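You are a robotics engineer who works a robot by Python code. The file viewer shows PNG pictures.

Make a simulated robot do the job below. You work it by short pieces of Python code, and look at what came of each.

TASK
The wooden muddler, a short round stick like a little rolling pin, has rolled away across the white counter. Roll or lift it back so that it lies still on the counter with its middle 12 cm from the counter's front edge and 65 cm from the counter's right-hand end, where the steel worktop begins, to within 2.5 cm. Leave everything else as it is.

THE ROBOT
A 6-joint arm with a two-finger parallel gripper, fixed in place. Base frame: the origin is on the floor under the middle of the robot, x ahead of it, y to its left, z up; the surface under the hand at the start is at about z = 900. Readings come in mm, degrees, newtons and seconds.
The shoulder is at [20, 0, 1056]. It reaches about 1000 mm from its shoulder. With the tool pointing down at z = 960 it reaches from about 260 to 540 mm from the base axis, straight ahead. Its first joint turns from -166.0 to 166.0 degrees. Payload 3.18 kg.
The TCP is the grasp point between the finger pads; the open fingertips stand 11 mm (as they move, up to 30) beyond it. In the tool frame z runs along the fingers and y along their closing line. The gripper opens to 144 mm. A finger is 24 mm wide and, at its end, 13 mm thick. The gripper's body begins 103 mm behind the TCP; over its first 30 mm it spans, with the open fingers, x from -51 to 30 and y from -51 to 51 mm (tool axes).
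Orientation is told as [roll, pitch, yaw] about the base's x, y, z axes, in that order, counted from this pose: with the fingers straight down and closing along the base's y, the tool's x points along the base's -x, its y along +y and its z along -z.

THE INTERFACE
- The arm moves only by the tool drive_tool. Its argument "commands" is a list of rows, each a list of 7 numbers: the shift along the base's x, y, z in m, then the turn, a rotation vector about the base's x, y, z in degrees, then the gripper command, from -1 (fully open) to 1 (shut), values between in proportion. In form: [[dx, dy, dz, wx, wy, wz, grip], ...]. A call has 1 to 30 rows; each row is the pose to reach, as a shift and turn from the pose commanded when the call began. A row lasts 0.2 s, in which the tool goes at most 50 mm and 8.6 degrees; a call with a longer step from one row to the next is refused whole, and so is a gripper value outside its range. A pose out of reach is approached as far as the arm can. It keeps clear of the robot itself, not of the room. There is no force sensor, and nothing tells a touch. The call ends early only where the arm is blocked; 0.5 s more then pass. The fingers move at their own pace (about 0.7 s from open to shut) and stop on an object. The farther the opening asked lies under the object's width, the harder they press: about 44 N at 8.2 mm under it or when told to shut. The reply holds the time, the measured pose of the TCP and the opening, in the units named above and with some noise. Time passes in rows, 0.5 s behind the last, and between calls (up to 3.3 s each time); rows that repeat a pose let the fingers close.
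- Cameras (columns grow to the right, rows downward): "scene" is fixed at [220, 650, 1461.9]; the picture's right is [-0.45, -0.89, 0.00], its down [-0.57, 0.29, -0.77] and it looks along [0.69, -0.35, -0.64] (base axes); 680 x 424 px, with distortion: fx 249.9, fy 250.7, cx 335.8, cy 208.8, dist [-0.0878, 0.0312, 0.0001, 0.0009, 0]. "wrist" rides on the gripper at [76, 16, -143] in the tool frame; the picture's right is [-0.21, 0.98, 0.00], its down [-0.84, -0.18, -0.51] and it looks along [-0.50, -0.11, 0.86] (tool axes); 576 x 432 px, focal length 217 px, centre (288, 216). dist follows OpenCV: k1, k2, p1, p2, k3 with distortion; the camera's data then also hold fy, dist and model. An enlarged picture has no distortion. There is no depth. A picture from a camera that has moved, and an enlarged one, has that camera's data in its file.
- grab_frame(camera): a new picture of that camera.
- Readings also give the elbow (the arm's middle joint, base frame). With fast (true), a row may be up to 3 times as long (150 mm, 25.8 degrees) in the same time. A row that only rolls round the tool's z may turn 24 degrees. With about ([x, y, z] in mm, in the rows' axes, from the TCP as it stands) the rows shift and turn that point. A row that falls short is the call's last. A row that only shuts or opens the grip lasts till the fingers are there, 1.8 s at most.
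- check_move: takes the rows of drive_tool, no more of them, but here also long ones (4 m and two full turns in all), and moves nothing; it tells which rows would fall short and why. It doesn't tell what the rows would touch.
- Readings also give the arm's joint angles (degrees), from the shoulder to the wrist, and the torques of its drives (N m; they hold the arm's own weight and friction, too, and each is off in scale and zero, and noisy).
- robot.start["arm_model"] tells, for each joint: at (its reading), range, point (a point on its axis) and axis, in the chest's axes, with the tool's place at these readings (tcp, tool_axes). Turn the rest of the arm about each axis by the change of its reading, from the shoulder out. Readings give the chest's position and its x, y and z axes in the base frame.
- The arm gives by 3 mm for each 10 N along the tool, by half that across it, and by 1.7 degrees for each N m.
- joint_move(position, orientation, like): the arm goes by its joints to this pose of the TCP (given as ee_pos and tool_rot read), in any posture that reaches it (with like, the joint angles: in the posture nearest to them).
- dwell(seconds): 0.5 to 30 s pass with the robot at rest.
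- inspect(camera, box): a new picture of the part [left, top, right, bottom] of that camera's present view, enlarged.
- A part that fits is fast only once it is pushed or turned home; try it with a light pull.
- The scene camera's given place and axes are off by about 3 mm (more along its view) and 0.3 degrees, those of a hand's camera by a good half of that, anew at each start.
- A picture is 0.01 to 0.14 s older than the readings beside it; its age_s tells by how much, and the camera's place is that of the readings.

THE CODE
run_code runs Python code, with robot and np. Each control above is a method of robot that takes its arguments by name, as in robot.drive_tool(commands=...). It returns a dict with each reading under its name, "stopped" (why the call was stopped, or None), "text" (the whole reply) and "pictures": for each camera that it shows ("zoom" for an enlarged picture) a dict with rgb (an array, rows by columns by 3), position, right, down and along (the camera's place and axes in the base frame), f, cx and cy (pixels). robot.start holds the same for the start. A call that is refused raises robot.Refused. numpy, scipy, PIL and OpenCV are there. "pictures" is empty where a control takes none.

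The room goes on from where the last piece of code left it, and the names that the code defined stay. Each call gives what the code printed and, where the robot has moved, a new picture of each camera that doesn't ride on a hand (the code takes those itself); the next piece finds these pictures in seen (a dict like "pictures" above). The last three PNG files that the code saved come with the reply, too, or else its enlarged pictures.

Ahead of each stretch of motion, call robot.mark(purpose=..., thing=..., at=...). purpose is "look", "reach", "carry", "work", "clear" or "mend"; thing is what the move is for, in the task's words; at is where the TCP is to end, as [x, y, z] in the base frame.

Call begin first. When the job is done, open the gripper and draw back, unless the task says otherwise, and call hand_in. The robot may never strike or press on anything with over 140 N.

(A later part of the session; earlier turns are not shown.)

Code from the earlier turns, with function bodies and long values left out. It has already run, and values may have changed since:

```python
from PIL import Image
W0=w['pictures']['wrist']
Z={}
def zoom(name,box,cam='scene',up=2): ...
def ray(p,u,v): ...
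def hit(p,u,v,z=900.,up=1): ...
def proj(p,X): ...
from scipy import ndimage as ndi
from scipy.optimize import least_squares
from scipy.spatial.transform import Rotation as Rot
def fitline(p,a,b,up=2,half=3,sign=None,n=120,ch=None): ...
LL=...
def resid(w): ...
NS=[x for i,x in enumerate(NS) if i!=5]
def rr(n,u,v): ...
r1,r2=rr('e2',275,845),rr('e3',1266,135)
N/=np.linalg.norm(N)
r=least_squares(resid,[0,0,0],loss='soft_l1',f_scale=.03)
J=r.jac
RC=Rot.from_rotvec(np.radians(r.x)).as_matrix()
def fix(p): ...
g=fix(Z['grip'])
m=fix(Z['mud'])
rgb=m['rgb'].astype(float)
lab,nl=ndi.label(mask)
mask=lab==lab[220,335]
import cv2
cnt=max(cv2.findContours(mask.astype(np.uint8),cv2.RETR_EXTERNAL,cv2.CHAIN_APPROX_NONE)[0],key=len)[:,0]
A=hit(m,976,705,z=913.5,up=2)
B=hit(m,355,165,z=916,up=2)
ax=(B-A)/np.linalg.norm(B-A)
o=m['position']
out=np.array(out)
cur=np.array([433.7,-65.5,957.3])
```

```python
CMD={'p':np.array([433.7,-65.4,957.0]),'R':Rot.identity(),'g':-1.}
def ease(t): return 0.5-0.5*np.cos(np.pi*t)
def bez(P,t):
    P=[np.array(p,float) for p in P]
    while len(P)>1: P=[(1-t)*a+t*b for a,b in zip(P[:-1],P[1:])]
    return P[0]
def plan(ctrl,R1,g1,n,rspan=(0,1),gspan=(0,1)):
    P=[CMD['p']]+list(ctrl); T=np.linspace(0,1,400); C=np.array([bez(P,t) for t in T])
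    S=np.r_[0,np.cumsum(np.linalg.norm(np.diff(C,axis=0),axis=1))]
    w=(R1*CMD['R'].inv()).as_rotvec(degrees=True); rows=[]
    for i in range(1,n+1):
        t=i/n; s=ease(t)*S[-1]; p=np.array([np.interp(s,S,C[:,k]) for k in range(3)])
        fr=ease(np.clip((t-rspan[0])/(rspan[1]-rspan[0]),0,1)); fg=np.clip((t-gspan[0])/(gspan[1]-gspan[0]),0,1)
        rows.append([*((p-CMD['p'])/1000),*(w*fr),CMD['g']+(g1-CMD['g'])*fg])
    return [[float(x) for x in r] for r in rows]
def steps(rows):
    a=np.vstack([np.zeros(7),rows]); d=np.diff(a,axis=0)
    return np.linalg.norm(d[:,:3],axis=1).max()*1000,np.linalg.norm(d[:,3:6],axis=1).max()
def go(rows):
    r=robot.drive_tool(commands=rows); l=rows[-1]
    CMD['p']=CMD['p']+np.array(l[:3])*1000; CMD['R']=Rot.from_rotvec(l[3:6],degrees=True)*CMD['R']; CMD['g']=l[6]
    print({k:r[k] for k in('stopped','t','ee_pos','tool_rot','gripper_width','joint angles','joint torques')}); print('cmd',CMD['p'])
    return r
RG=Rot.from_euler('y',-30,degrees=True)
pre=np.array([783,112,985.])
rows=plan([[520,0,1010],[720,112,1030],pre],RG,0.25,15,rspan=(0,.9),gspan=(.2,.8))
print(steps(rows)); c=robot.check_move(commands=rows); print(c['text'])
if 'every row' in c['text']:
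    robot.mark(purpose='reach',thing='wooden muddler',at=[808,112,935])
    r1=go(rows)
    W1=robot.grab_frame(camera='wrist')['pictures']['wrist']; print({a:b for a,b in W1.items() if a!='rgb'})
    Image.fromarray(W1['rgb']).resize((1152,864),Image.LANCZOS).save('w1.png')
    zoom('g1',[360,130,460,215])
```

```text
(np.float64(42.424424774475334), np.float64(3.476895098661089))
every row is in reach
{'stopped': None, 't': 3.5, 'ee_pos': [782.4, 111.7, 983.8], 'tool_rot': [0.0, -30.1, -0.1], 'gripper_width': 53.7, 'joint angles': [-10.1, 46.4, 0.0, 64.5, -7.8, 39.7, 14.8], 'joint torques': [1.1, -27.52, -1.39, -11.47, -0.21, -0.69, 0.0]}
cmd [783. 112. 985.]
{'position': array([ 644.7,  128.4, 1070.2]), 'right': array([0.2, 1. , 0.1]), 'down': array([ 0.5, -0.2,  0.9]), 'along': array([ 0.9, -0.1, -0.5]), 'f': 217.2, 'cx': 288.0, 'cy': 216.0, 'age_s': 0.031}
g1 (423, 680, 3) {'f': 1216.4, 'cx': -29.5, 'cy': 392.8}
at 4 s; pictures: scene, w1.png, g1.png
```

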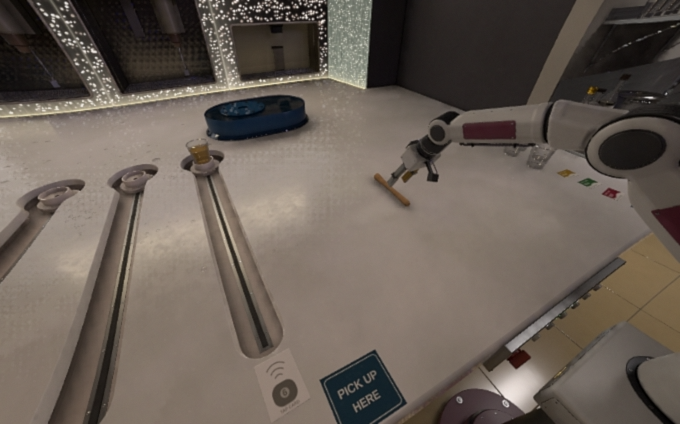

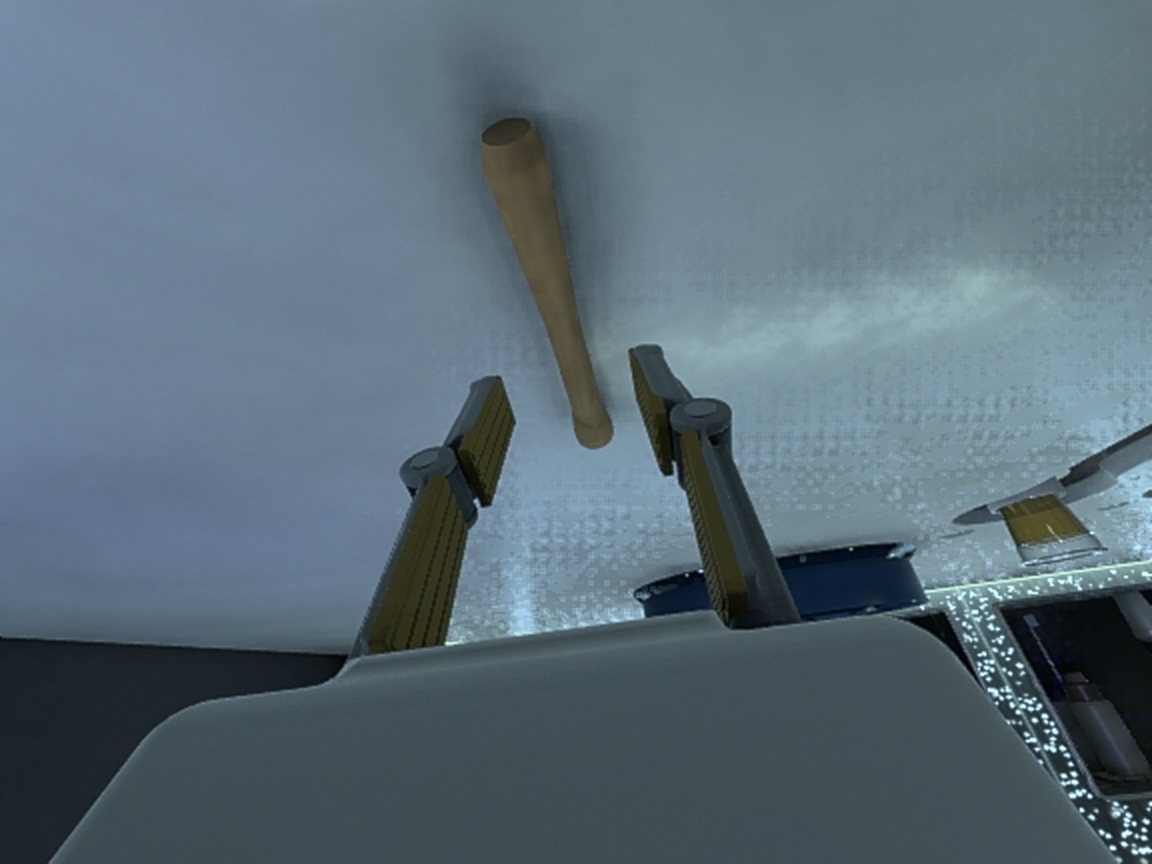

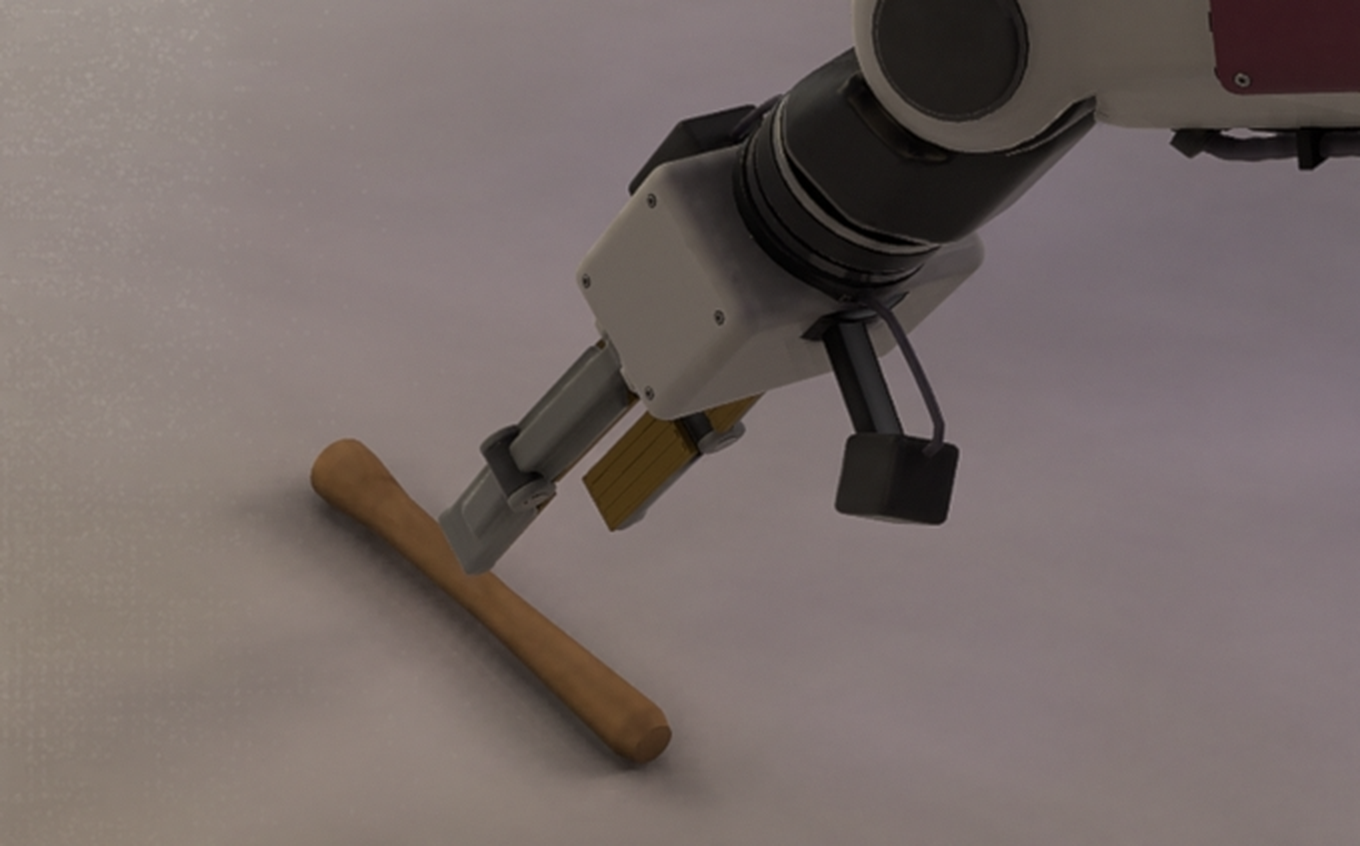

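```python
def tri(obs):
    A_=np.zeros((3,3)); b=np.zeros(3); RS=[]
    for p,u,v in obs:
        d=ray(p,(u+.5)/2-.5,(v+.5)/2-.5); M=np.eye(3)-np.outer(d,d); A_+=M; b+=M@p['position']; RS.append((M,p['position']))
    X=np.linalg.solve(A_,b); return X,[round(float(np.linalg.norm(M@(X-o))),1) for M,o in RS]
R0=np.diag([-1.,1,-1])
def toolR(r): return Rot.from_euler('xyz',r['tool_rot'],degrees=True).as_matrix()@R0
g1=fix(Z['g1']); Rt=toolR(r1); pt=np.array(r1['ee_pos'])
print('near end',tri([(g1,654,744),(W1,506,131)]), hit(W1,506,131,z=911.5,up=2))
print('far end',hit(W1,594,431,z=913.7,up=2))
for a,b in[((583,479),(515,421)),((612,531),(499,377))]:
    X,e=tri([(g1,*a),(W1,*b)]); print(X,e,Rt.T@(X-pt))
def tip(W,r,u,v,xt):
    Rt=toolR(r); o=Rt.T@(W['position']-np.array(r['ee_pos'])); d=Rt.T@ray(W,(u+.5)/2-.5,(v+.5)/2-.5); return o+d*(xt-o[0])/d[0]
print(tip(W1,r1,499,377,12),tip(W1,r1,515,421,-12),tip(W1,r1,629,351,12))
print(tip(W0,robot.start,384,417,12),tip(W0,robot.start,407,463,-12),tip(W0,robot.start,759,343,12),tip(W0,robot.start,759,400,-12))
zoom('wz',[200,40,370,260],cam='wrist')
zoom('wz2',[215,160,365,270],cam='wrist')
```

```text
near end (array([717.7, 108.9, 910.9]), [1.2, 1.2]) [716.2 108.5 911.5]
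far end [917.8 107.4 913.7]
[811.1  79.8 962.5] [0.6, 0.6] [-14.2 -31.9  32.8]
[791.2  79.2 951. ] [0.3, 0.3] [  8.8 -32.5  32.9]
[ 12.  -30.3  25.1] [-12.  -30.8  29.7] [12.  24.7 24.9]
[ 12.  -74.6   9.2] [-12.  -76.1  11.7] [12.  70.8  8.9] [-12.   71.1  10. ]
wz (432, 576, 3) {'f': 426.5, 'cx': 293.9, 'cy': 345.6}
wz2 (432, 576, 3) {'f': 834.0, 'cx': 280.3, 'cy': 219.8}
at 4 s; pictures: wz.png, wz2.png
```

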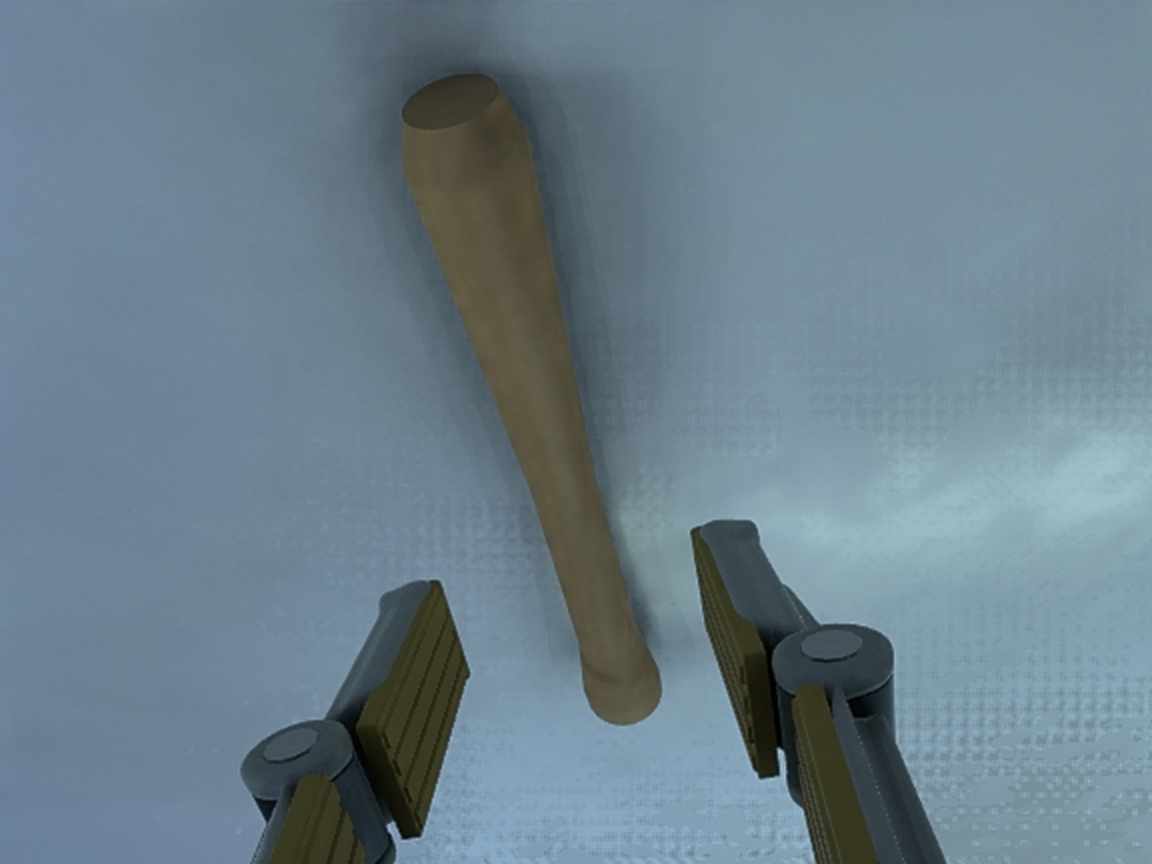

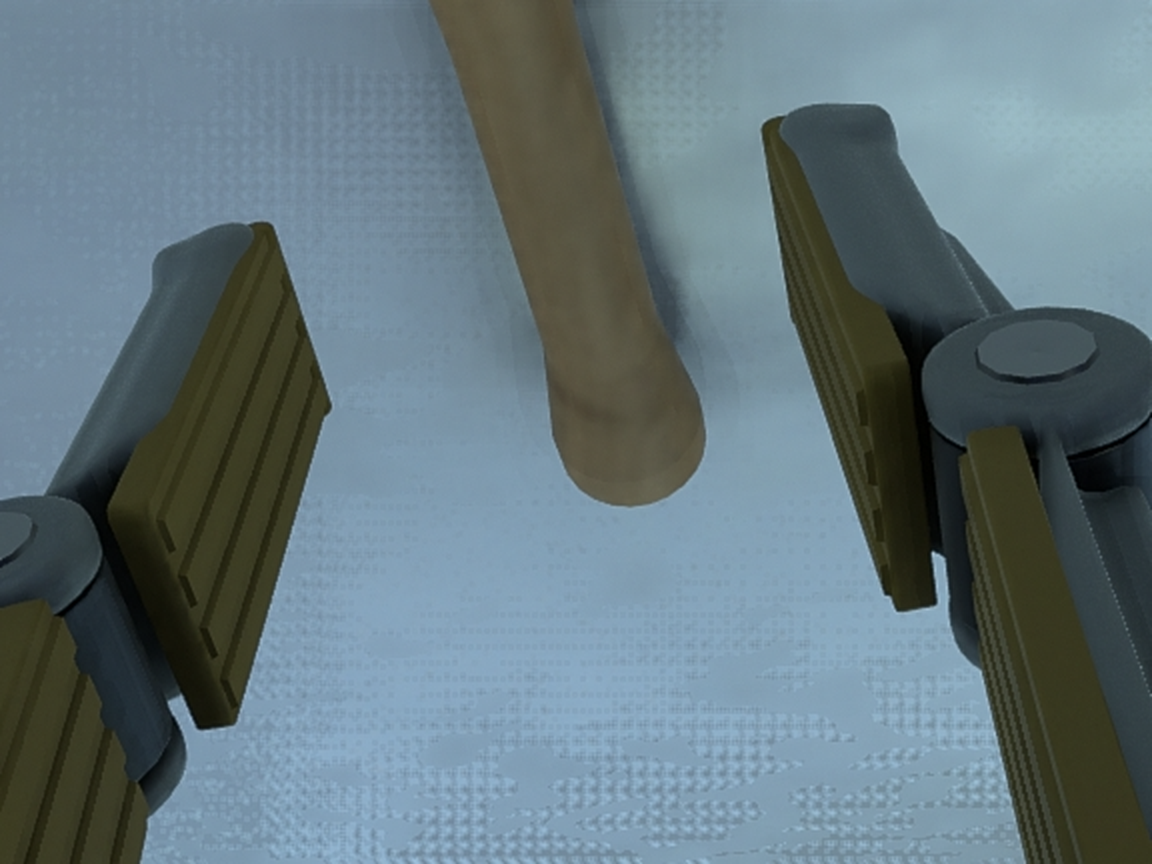

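```python
G=np.array([807.5,111.8,936.2])
rows=plan([G],RG,0.25,5)
rows+= [rows[-1][:6]+[1.0]]
print(steps(rows))
robot.mark(purpose='reach',thing='wooden muddler',at=G.tolist())
r2=go(rows)
W2=robot.grab_frame(camera='wrist')['pictures']['wrist']
Image.fromarray(W2['rgb']).resize((1152,864),Image.LANCZOS).save('w2.png')
zoom('g2',[360,155,440,215])
```

```text
(np.float64(16.873940816572606), np.float64(0.0))
{'stopped': None, 't': 6.0, 'ee_pos': [808.2, 111.8, 935.9], 'tool_rot': [0.2, -30.1, 0.0], 'gripper_width': 17.8, 'joint angles': [-9.7, 53.3, 0.0, 59.3, -7.8, 37.9, 14.7], 'joint torques': [0.63, -28.67, -1.26, -12.03, -0.17, -0.68, 0.0]}
cmd [807.5 111.8 936.2]
g2 (423, 680, 3) {'f': 1737.7, 'cx': -112.8, 'cy': 379.8}
at 6 s; pictures: scene, w2.png, g2.png
```

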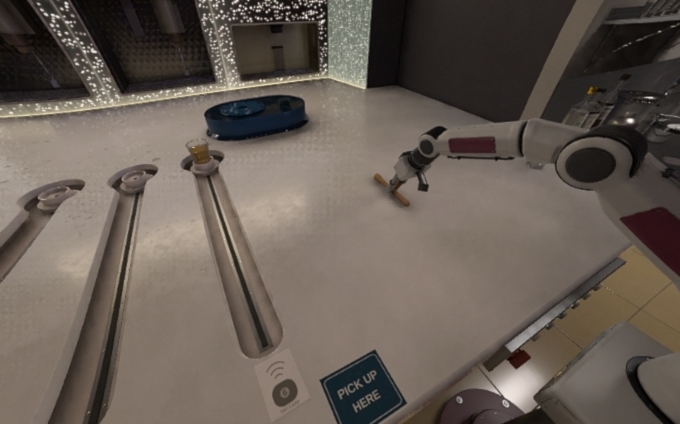

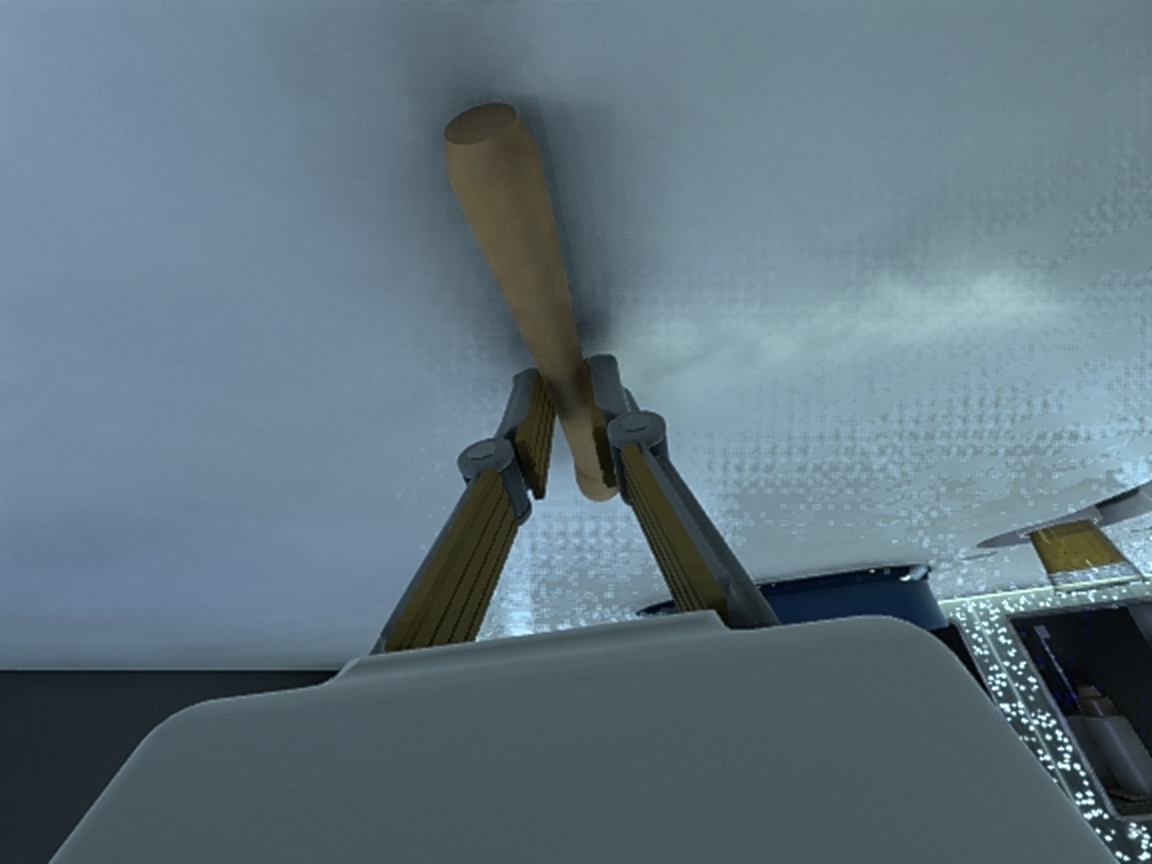

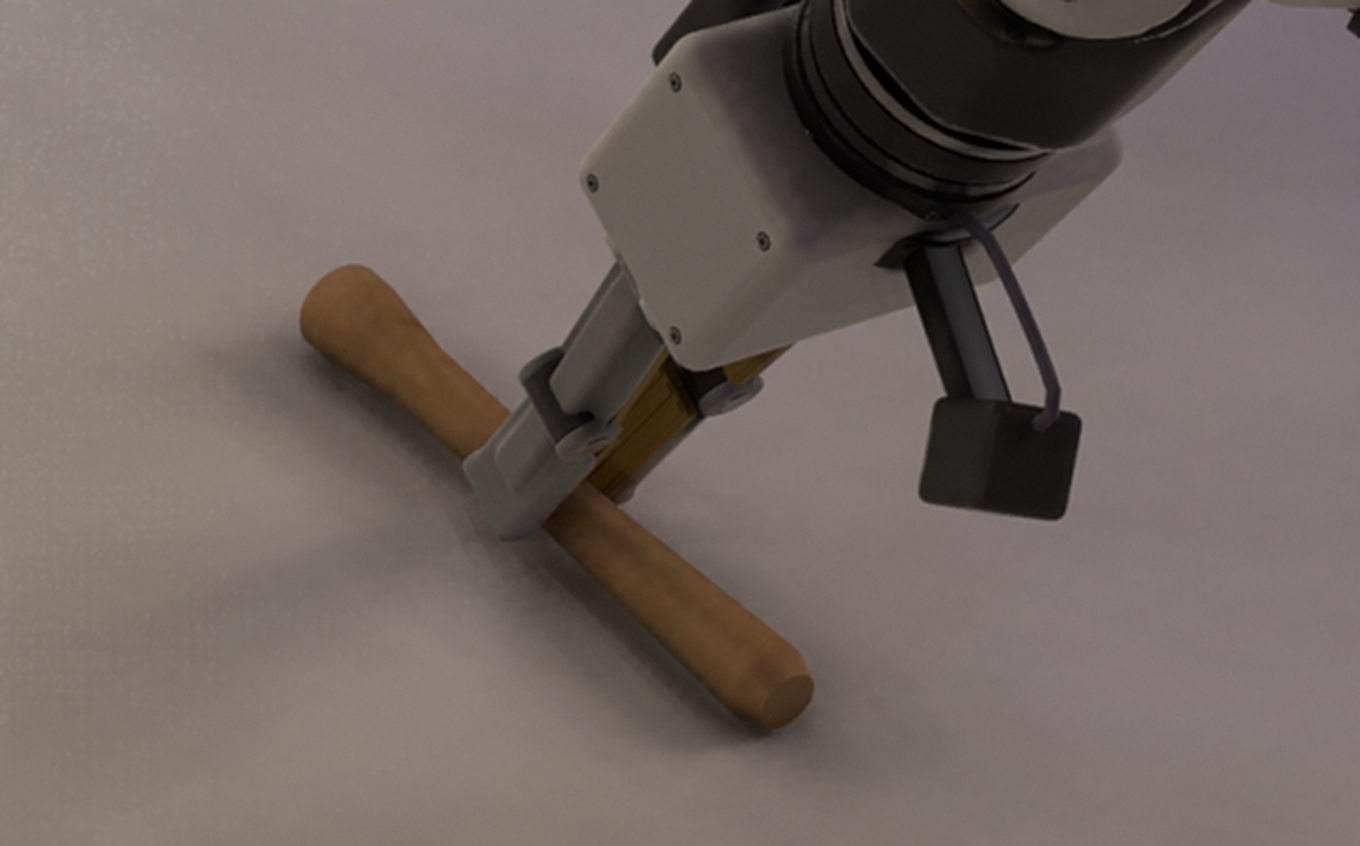

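```python
yaw=-42
RP=Rot.from_euler('z',yaw,degrees=True)*RG
h=np.array([np.cos(np.radians(yaw)),np.sin(np.radians(yaw)),0])
PL=np.array([360,-304,936.])-9*h
hov=PL+[0,0,18]
rows=plan([[800,110,1030],[600,-130,1010],PL+[8,6,95],hov],RP,1.0,24,rspan=(.12,.9))
print(steps(rows)); print(np.array(rows)[:,:3]*1000+CMD['p'])
c=robot.check_move(commands=rows+[[*((PL-CMD['p'])/1000),*rows[-1][3:]]]); print(c['text'])
if 'every row' in c['text']:
    robot.mark(purpose='carry',thing='wooden muddler',at=PL.tolist())
    r3=go(rows)
    W3=robot.grab_frame(camera='wrist')['pictures']['wrist']
    Image.fromarray(W3['rgb']).resize((1152,864),Image.LANCZOS).save('w3.png')
    zoom('g3',[540,170,650,260])
```

```text
(np.float64(42.76662400898655), np.float64(3.516738024261546))
[[ 807.2  111.7  939. ]
 [ 805.5  110.3  947. ]
 [ 800.4  105.1  958.7]
 [ 790.3   94.6  970.7]
 [ 775.7   79.   981.1]
 [ 757.2   59.5  989.7]
 [ 735.3   36.9  996.5]
 [ 710.6   11.7 1001.9]
 [ 683.5  -15.2 1006. ]
 [ 654.5  -43.5 1009. ]
 [ 624.1  -72.4 1011. ]
 [ 592.7 -101.4 1012.1]
 [ 561.  -130.1 1012.2]
 [ 529.4 -157.9 1011.5]
 [ 498.7 -184.3 1009.9]
 [ 469.2 -208.8 1007.3]
 [ 441.7 -231.1 1003.6]
 [ 416.7 -250.9  998.7]
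 [ 394.8 -267.6  992.3]
 [ 376.9 -281.   984.3]
 [ 363.7 -290.6  974.7]
 [ 356.3 -295.9  964.5]
 [ 353.7 -297.7  956.8]
 [ 353.3 -298.   954. ]]
every row is in reach
{'stopped': None, 't': 11.2, 'ee_pos': [354.1, -297.7, 953.2], 'tool_rot': [0.0, -30.0, -42.1], 'gripper_width': 17.8, 'joint angles': [41.6, 8.1, 0.0, 137.7, -3.9, 4.4, 4.3], 'joint torques': [0.89, -11.16, -1.24, -9.25, -0.12, -0.81, 0.06]}
cmd [ 353.3 -298.   954. ]
g3 (423, 680, 3) {'f': 1109.8, 'cx': -872.7, 'cy': 182.7}
at 11 s; pictures: scene, w3.png, g3.png
```

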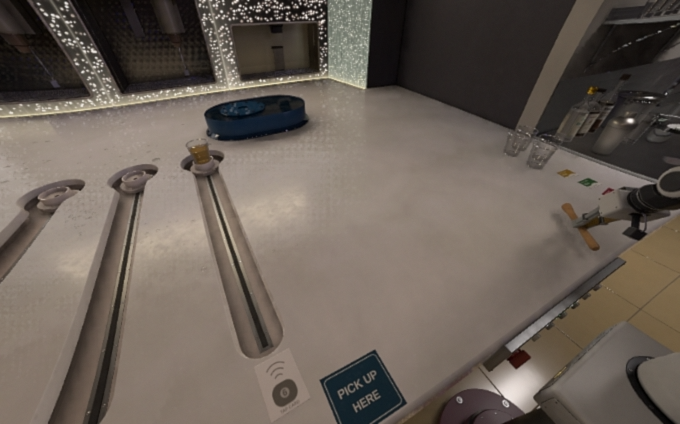

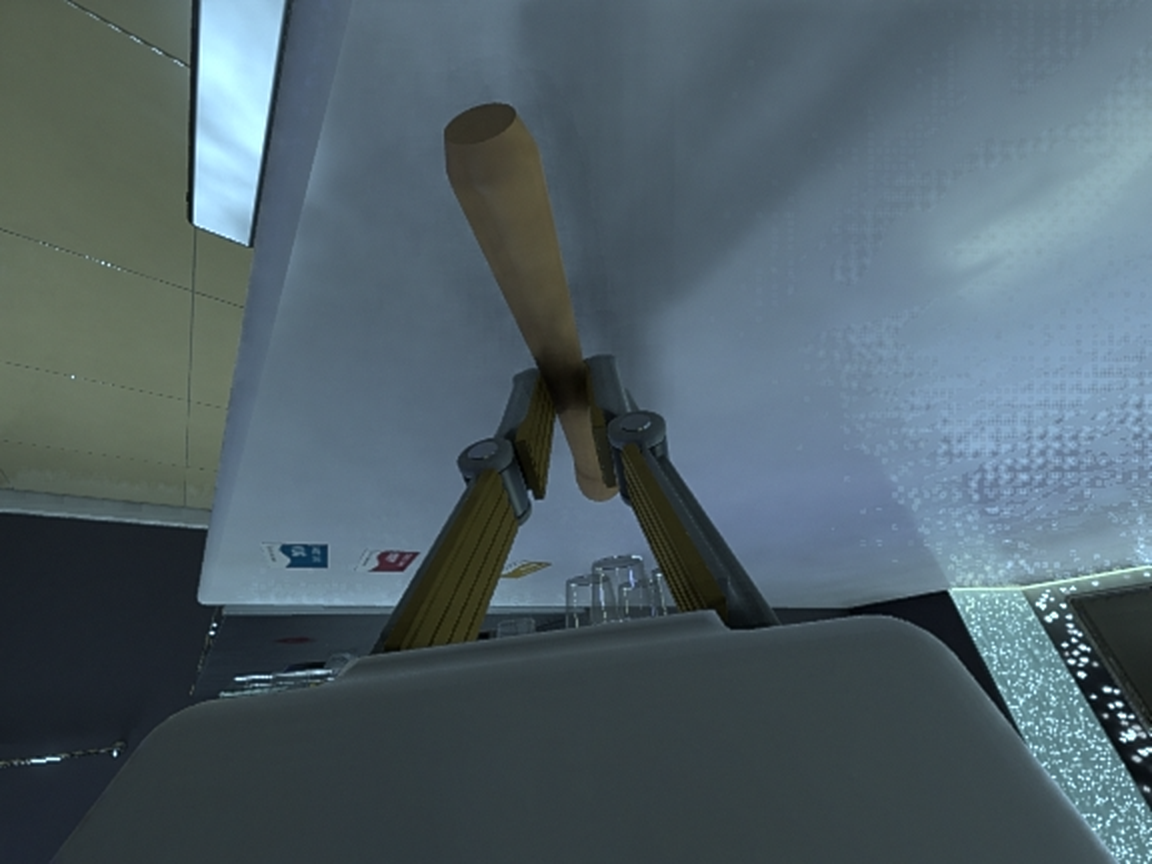

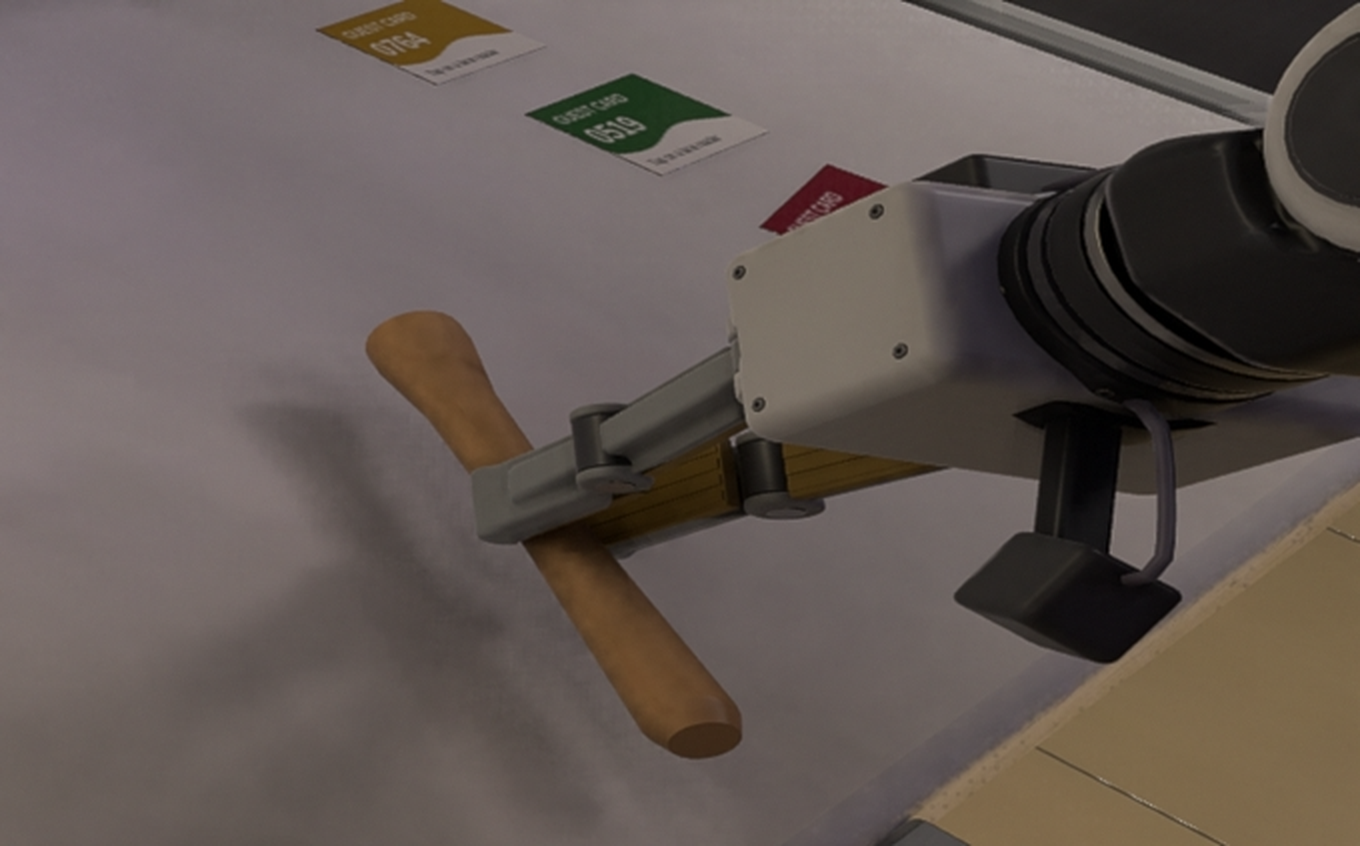

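```python
zoom('wc',[85,245,215,325],cam='wrist')
g3=fix(Z['g3'])
print('near end scene',hit(g3,704,740,z=911.5+17.3,up=2),'wrist',hit(W3,481,123,z=911.5+17.3,up=2),'expected',np.array(r3['ee_pos'])-h*(808.2-715.5))
print(tri([(g3,704,740),(W3,481,123)]))
print('far end scene',hit(g3,415,335,z=913.7+17.3,up=2))
for u,v in[(253,248),(226,410),(207,520)]: print('front',hit(W3,u,v,z=890,up=2))
for u,v in[(352,0),(300,220)]: print('round start',hit(W3,u,v,z=900,up=2))
zoom('corner2',[520,110,620,190])
```

```text
wc (432, 576, 3) {'f': 962.3, 'cx': 899.4, 'cy': -89.7}
near end scene [ 286.4 -242.4  928.8] wrist [ 284.8 -238.1  928.8] expected [ 285.2 -235.7  953.2]
(array([ 285.1, -237.1,  931.7]), [0.9, 0.9])
far end scene [ 438.7 -383.5  931. ]
front [ 243.4 -337.7  890. ]
front [ 242.9 -459.6  890. ]
front [ 241.6 -648.   890. ]
round start [ 255.3 -243.9  900. ]
round start [ 255.5 -308.6  900. ]
corner2 (423, 680, 3) {'f': 1243.7, 'cx': -888.3, 'cy': 520.7}
at 11 s; pictures: wc.png, corner2.png
```

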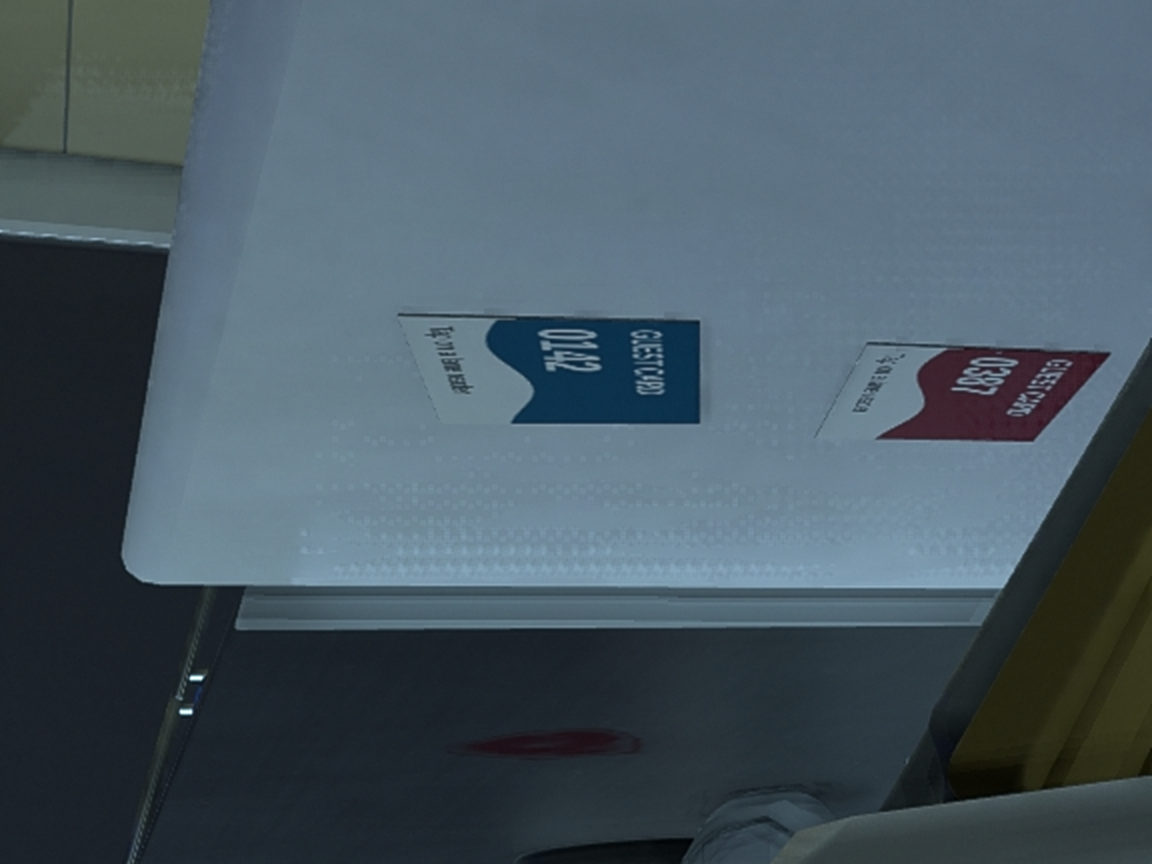

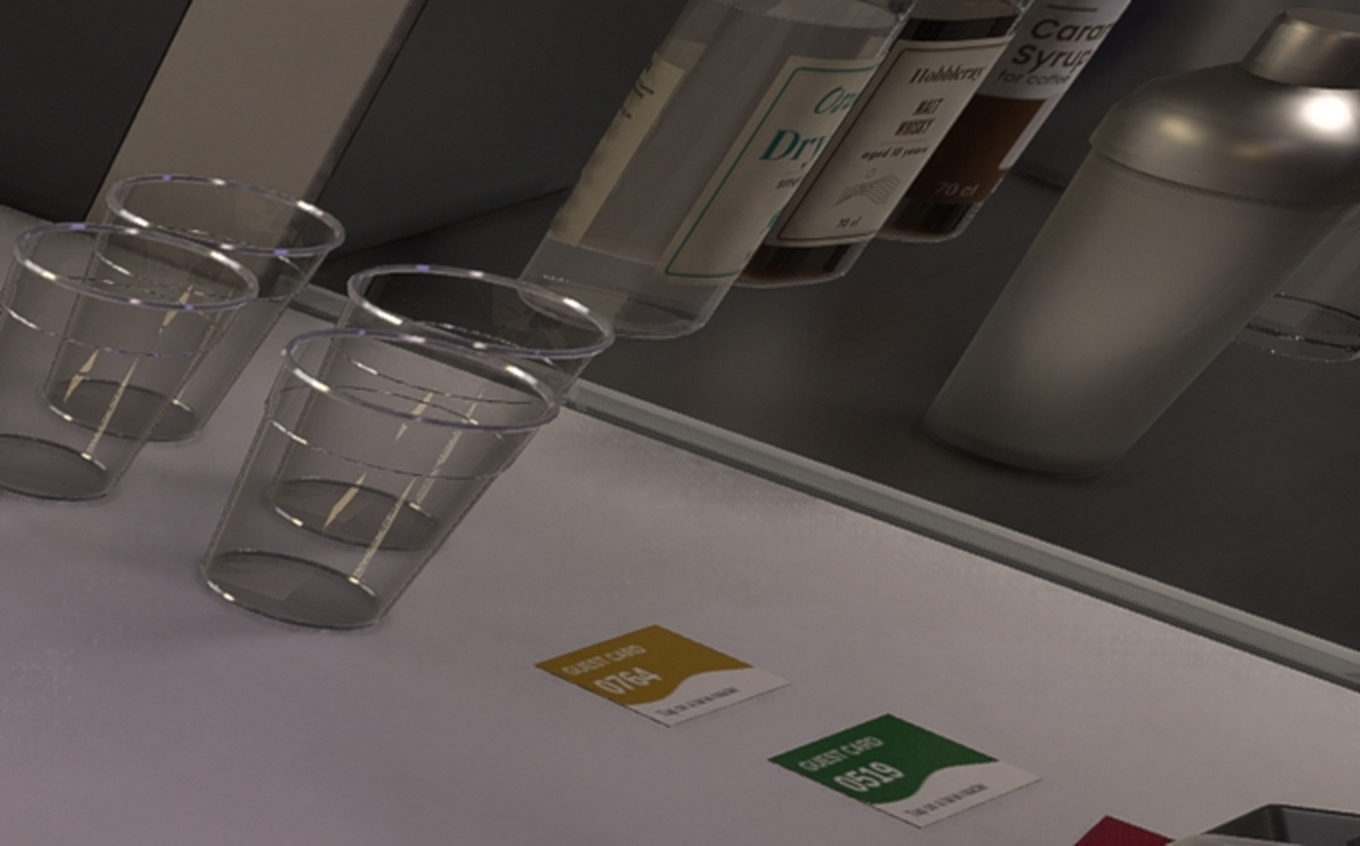

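```python
zoom('wc2',[92,285,140,321],cam='wrist')
zoom('sc2',[600,158,640,183])
wc=Z['wc']; cn=fix(Z['corner'])
pairs=[((767,340),(699,423)),((1004,417),(441,422)),((963,531),(399,315)),((718,443),(699,321)),((456,211),(1033,441)),((663,286),(816,438)),((582,374),(867,343)),((369,292),(1110,353))]
for a,b in pairs: print(hit(cn,*a,z=900.8,up=2),hit(wc,*b,z=900.8,up=2),*tri([(cn,*a),(wc,*b)]))
for u,v in[(200,584),(600,586),(990,588)]: print(hit(wc,u,v,up=2))
```

```text
wc2 (432, 576, 3) {'f': 2606.2, 'cx': 2352.0, 'cy': -828.0}
sc2 (423, 680, 3) {'f': 3686.0, 'cx': -4105.8, 'cy': 810.1}
[ 353.9 -740.8  900.8] [ 352.9 -740.5  900.8] [ 353.8 -743.9  899.7] [0.4, 0.4]
[ 301.9 -754.4  900.8] [ 300.2 -751.4  900.8] [ 301.5 -760.2  898.6] [0.7, 0.7]
[ 284.  -667.4  900.8] [ 283.  -667.7  900.8] [ 283.5 -666.5  901.2] [0.5, 0.5]
[ 336.5 -656.4  900.8] [ 335.5 -656.1  900.8] [ 336.5 -660.6  899.2] [0.4, 0.4]
[ 436.1 -742.4  900.8] [ 435.2 -741.7  900.8] [ 436.4 -745.2  899.8] [0.2, 0.2]
[ 383.2 -749.3  900.8] [ 382.1 -749.6  900.8] [ 383.1 -752.5  899.8] [0.5, 0.5]
[ 372.4 -663.4  900.8] [ 371.3 -662.9  900.8] [ 372.7 -668.   899.1] [0.3, 0.3]
[ 425.7 -656.9  900.8] [ 424.6 -656.2  900.8] [ 426.1 -660.4  899.4] [0.1, 0.1]
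[ 264.3 -956.   900. ]
[ 367.8 -954.7  900. ]
[ 491.3 -953.3  900. ]
at 11 s; pictures: wc2.png, sc2.png
```

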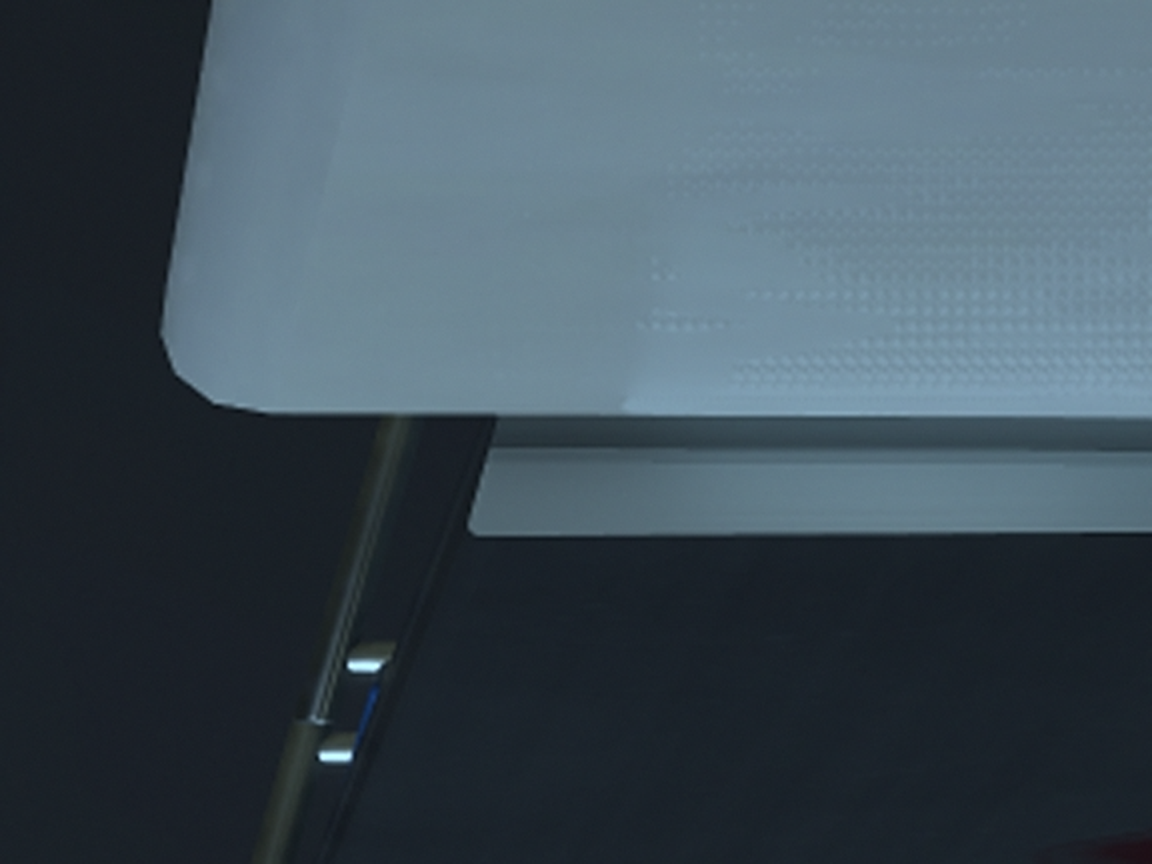

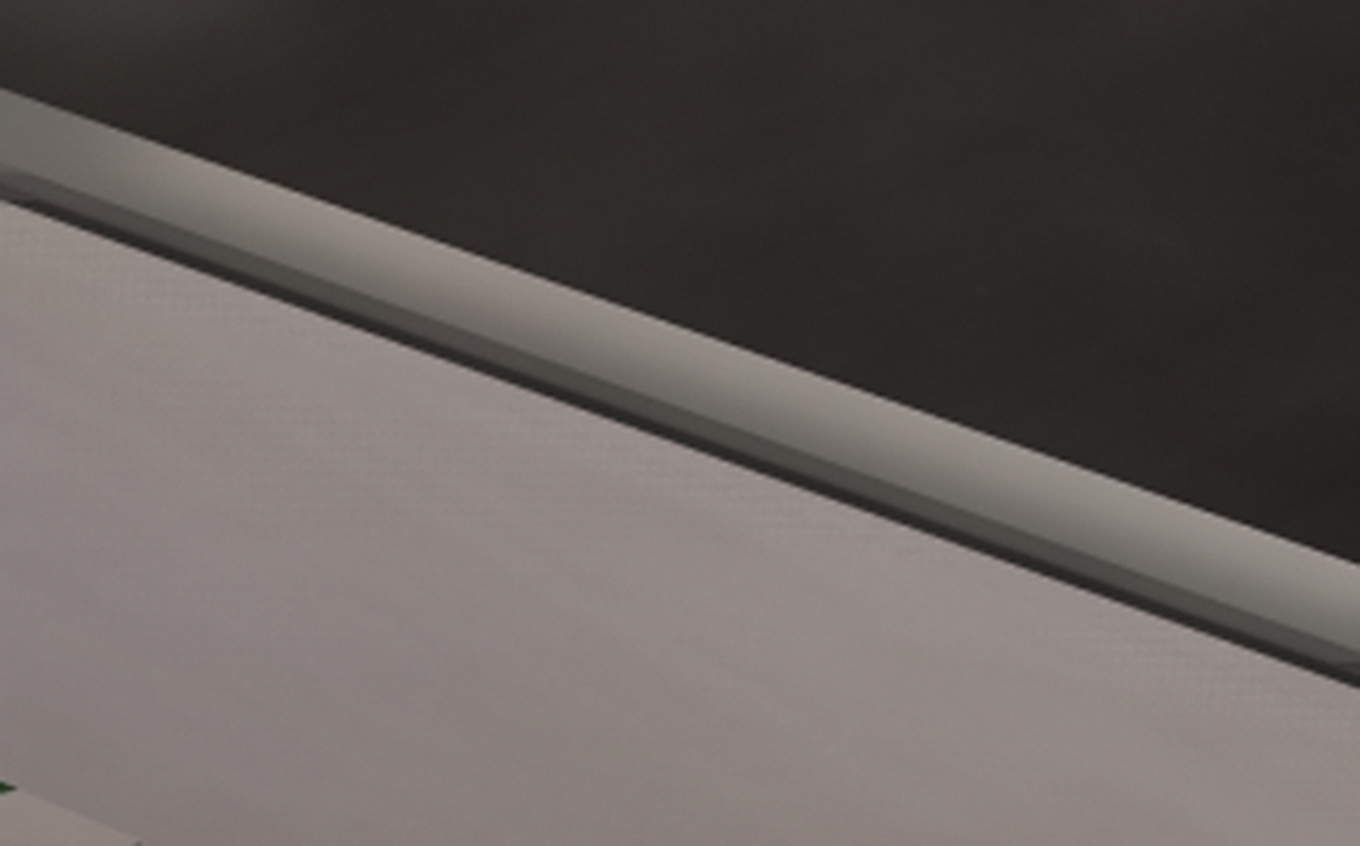

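```python
PL=np.array([353.0,-297.5,936.0])
rows=plan([PL],RP,1.0,5)
rows+=[rows[-1]]
robot.mark(purpose='carry',thing='wooden muddler',at=PL.tolist())
r4=go(rows)
robot.mark(purpose='clear',thing='wooden muddler',at=PL.tolist())
r5=go([[0,0,0,0,0,0,g] for g in(0.80,0.68,0.4)])
W5=robot.grab_frame(camera='wrist')['pictures']['wrist']
Image.fromarray(W5['rgb']).resize((1152,864),Image.LANCZOS).save('w5.png')
zoom('g5',[540,180,640,265])
print(hit(W5,481,123,z=911.5,up=2))
```

```text
{'stopped': None, 't': 12.5, 'ee_pos': [352.5, -297.4, 935.7], 'tool_rot': [0.0, -30.0, -42.1], 'gripper_width': 17.8, 'joint angles': [41.8, 10.5, 0.0, 138.8, -6.3, 0.8, 6.6], 'joint torques': [1.12, -11.58, -1.35, -8.45, -0.14, -0.76, 0.05]}
cmd [ 353.  -297.5  936. ]
{'stopped': None, 't': 14.2, 'ee_pos': [352.4, -297.4, 935.6], 'tool_rot': [0.0, -30.0, -42.2], 'gripper_width': 43.2, 'joint angles': [41.8, 10.5, 0.0, 138.8, -6.3, 0.7, 6.6], 'joint torques': [0.65, -11.87, -1.24, -8.59, -0.07, -0.62, 0.02]}
cmd [ 353.  -297.5  936. ]
g5 (423, 680, 3) {'f': 1175.2, 'cx': -920.9, 'cy': 143.5}
[ 283.8 -238.5  911.5]
at 14 s; pictures: scene, w5.png, g5.png
```

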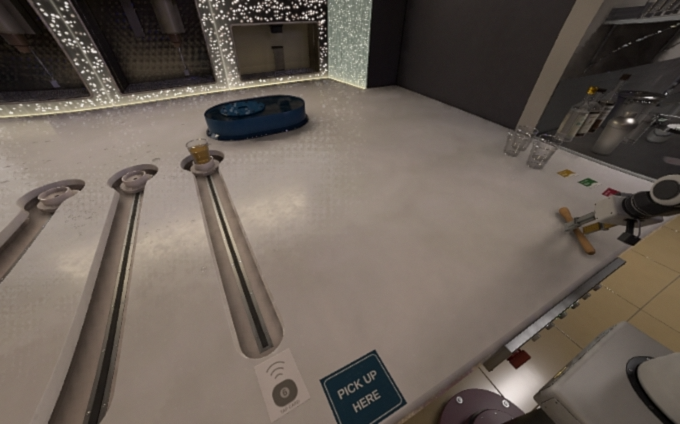

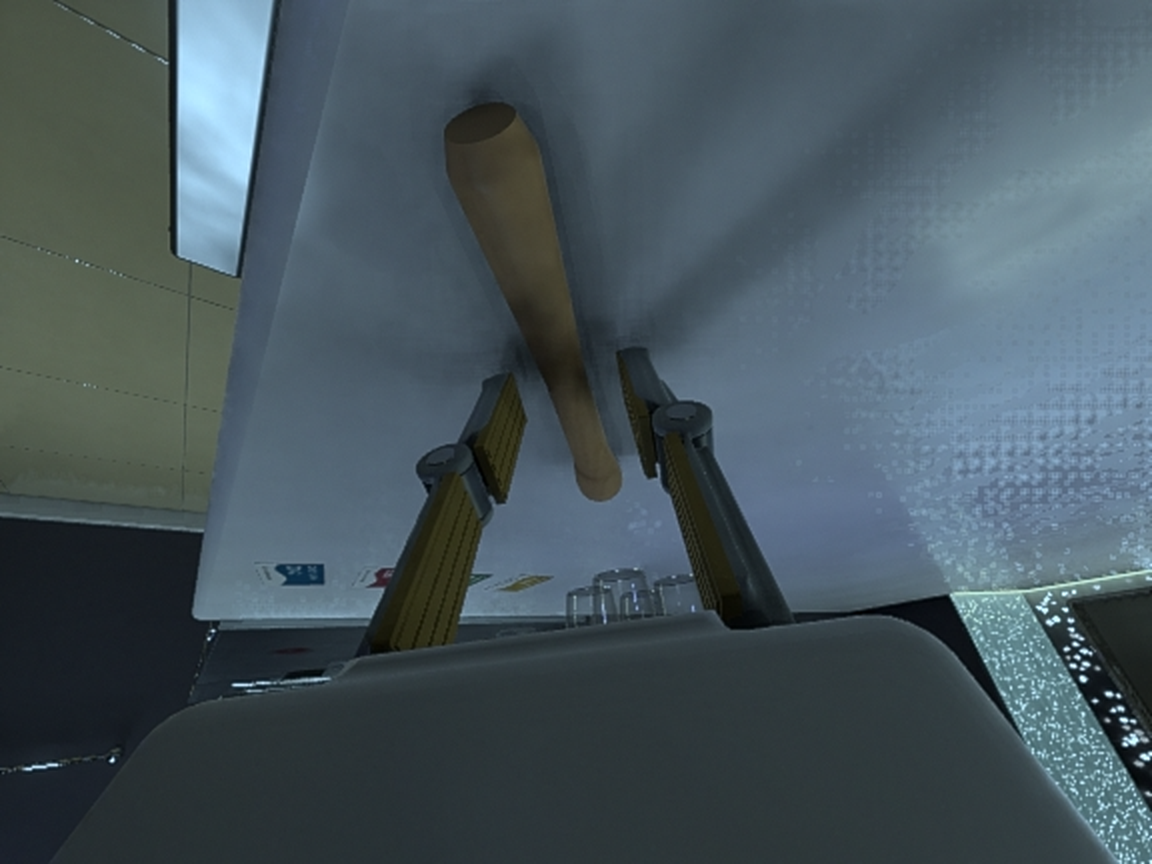

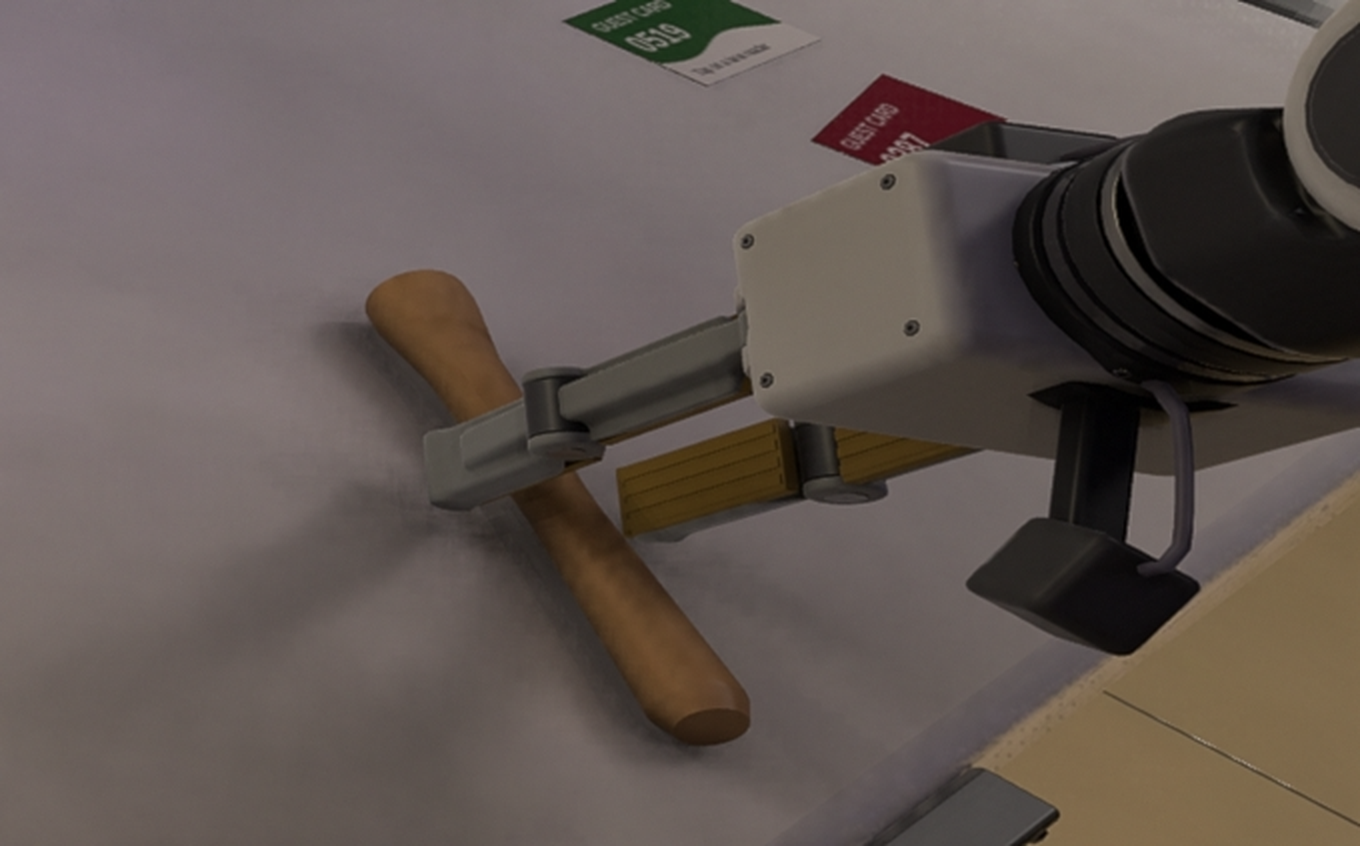

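```python
UP=CMD['p']+np.array([0,0,120])-10*h
rows=plan([UP],RP,-1.0,7,gspan=(0.1,0.9))
c=robot.check_move(commands=rows); print(c['text'],steps(rows))
if 'every row' in c['text']:
    robot.mark(purpose='clear',thing='wooden muddler',at=UP.tolist())
    r6=go(rows)
    W6=robot.grab_frame(camera='wrist')['pictures']['wrist']
    Image.fromarray(W6['rgb']).resize((1152,864),Image.LANCZOS).save('w6.png')
    zoom('g6',[540,180,640,265])
```

```text
every row is in reach (np.float64(26.795068719961613), np.float64(0.0))
{'stopped': None, 't': 16.1, 'ee_pos': [345.3, -290.6, 1056.2], 'tool_rot': [0.1, -30.2, -42.1], 'gripper_width': 144.3, 'joint angles': [41.6, -4.5, 0.0, 130.3, -0.6, 24.0, 1.0], 'joint torques': [0.69, -7.96, -1.4, -10.8, -0.02, -0.68, -0.03]}
cmd [ 345.6 -290.8 1056. ]
g6 (423, 680, 3) {'f': 1175.2, 'cx': -920.9, 'cy': 143.5}
at 16 s; pictures: scene, w6.png, g6.png
```

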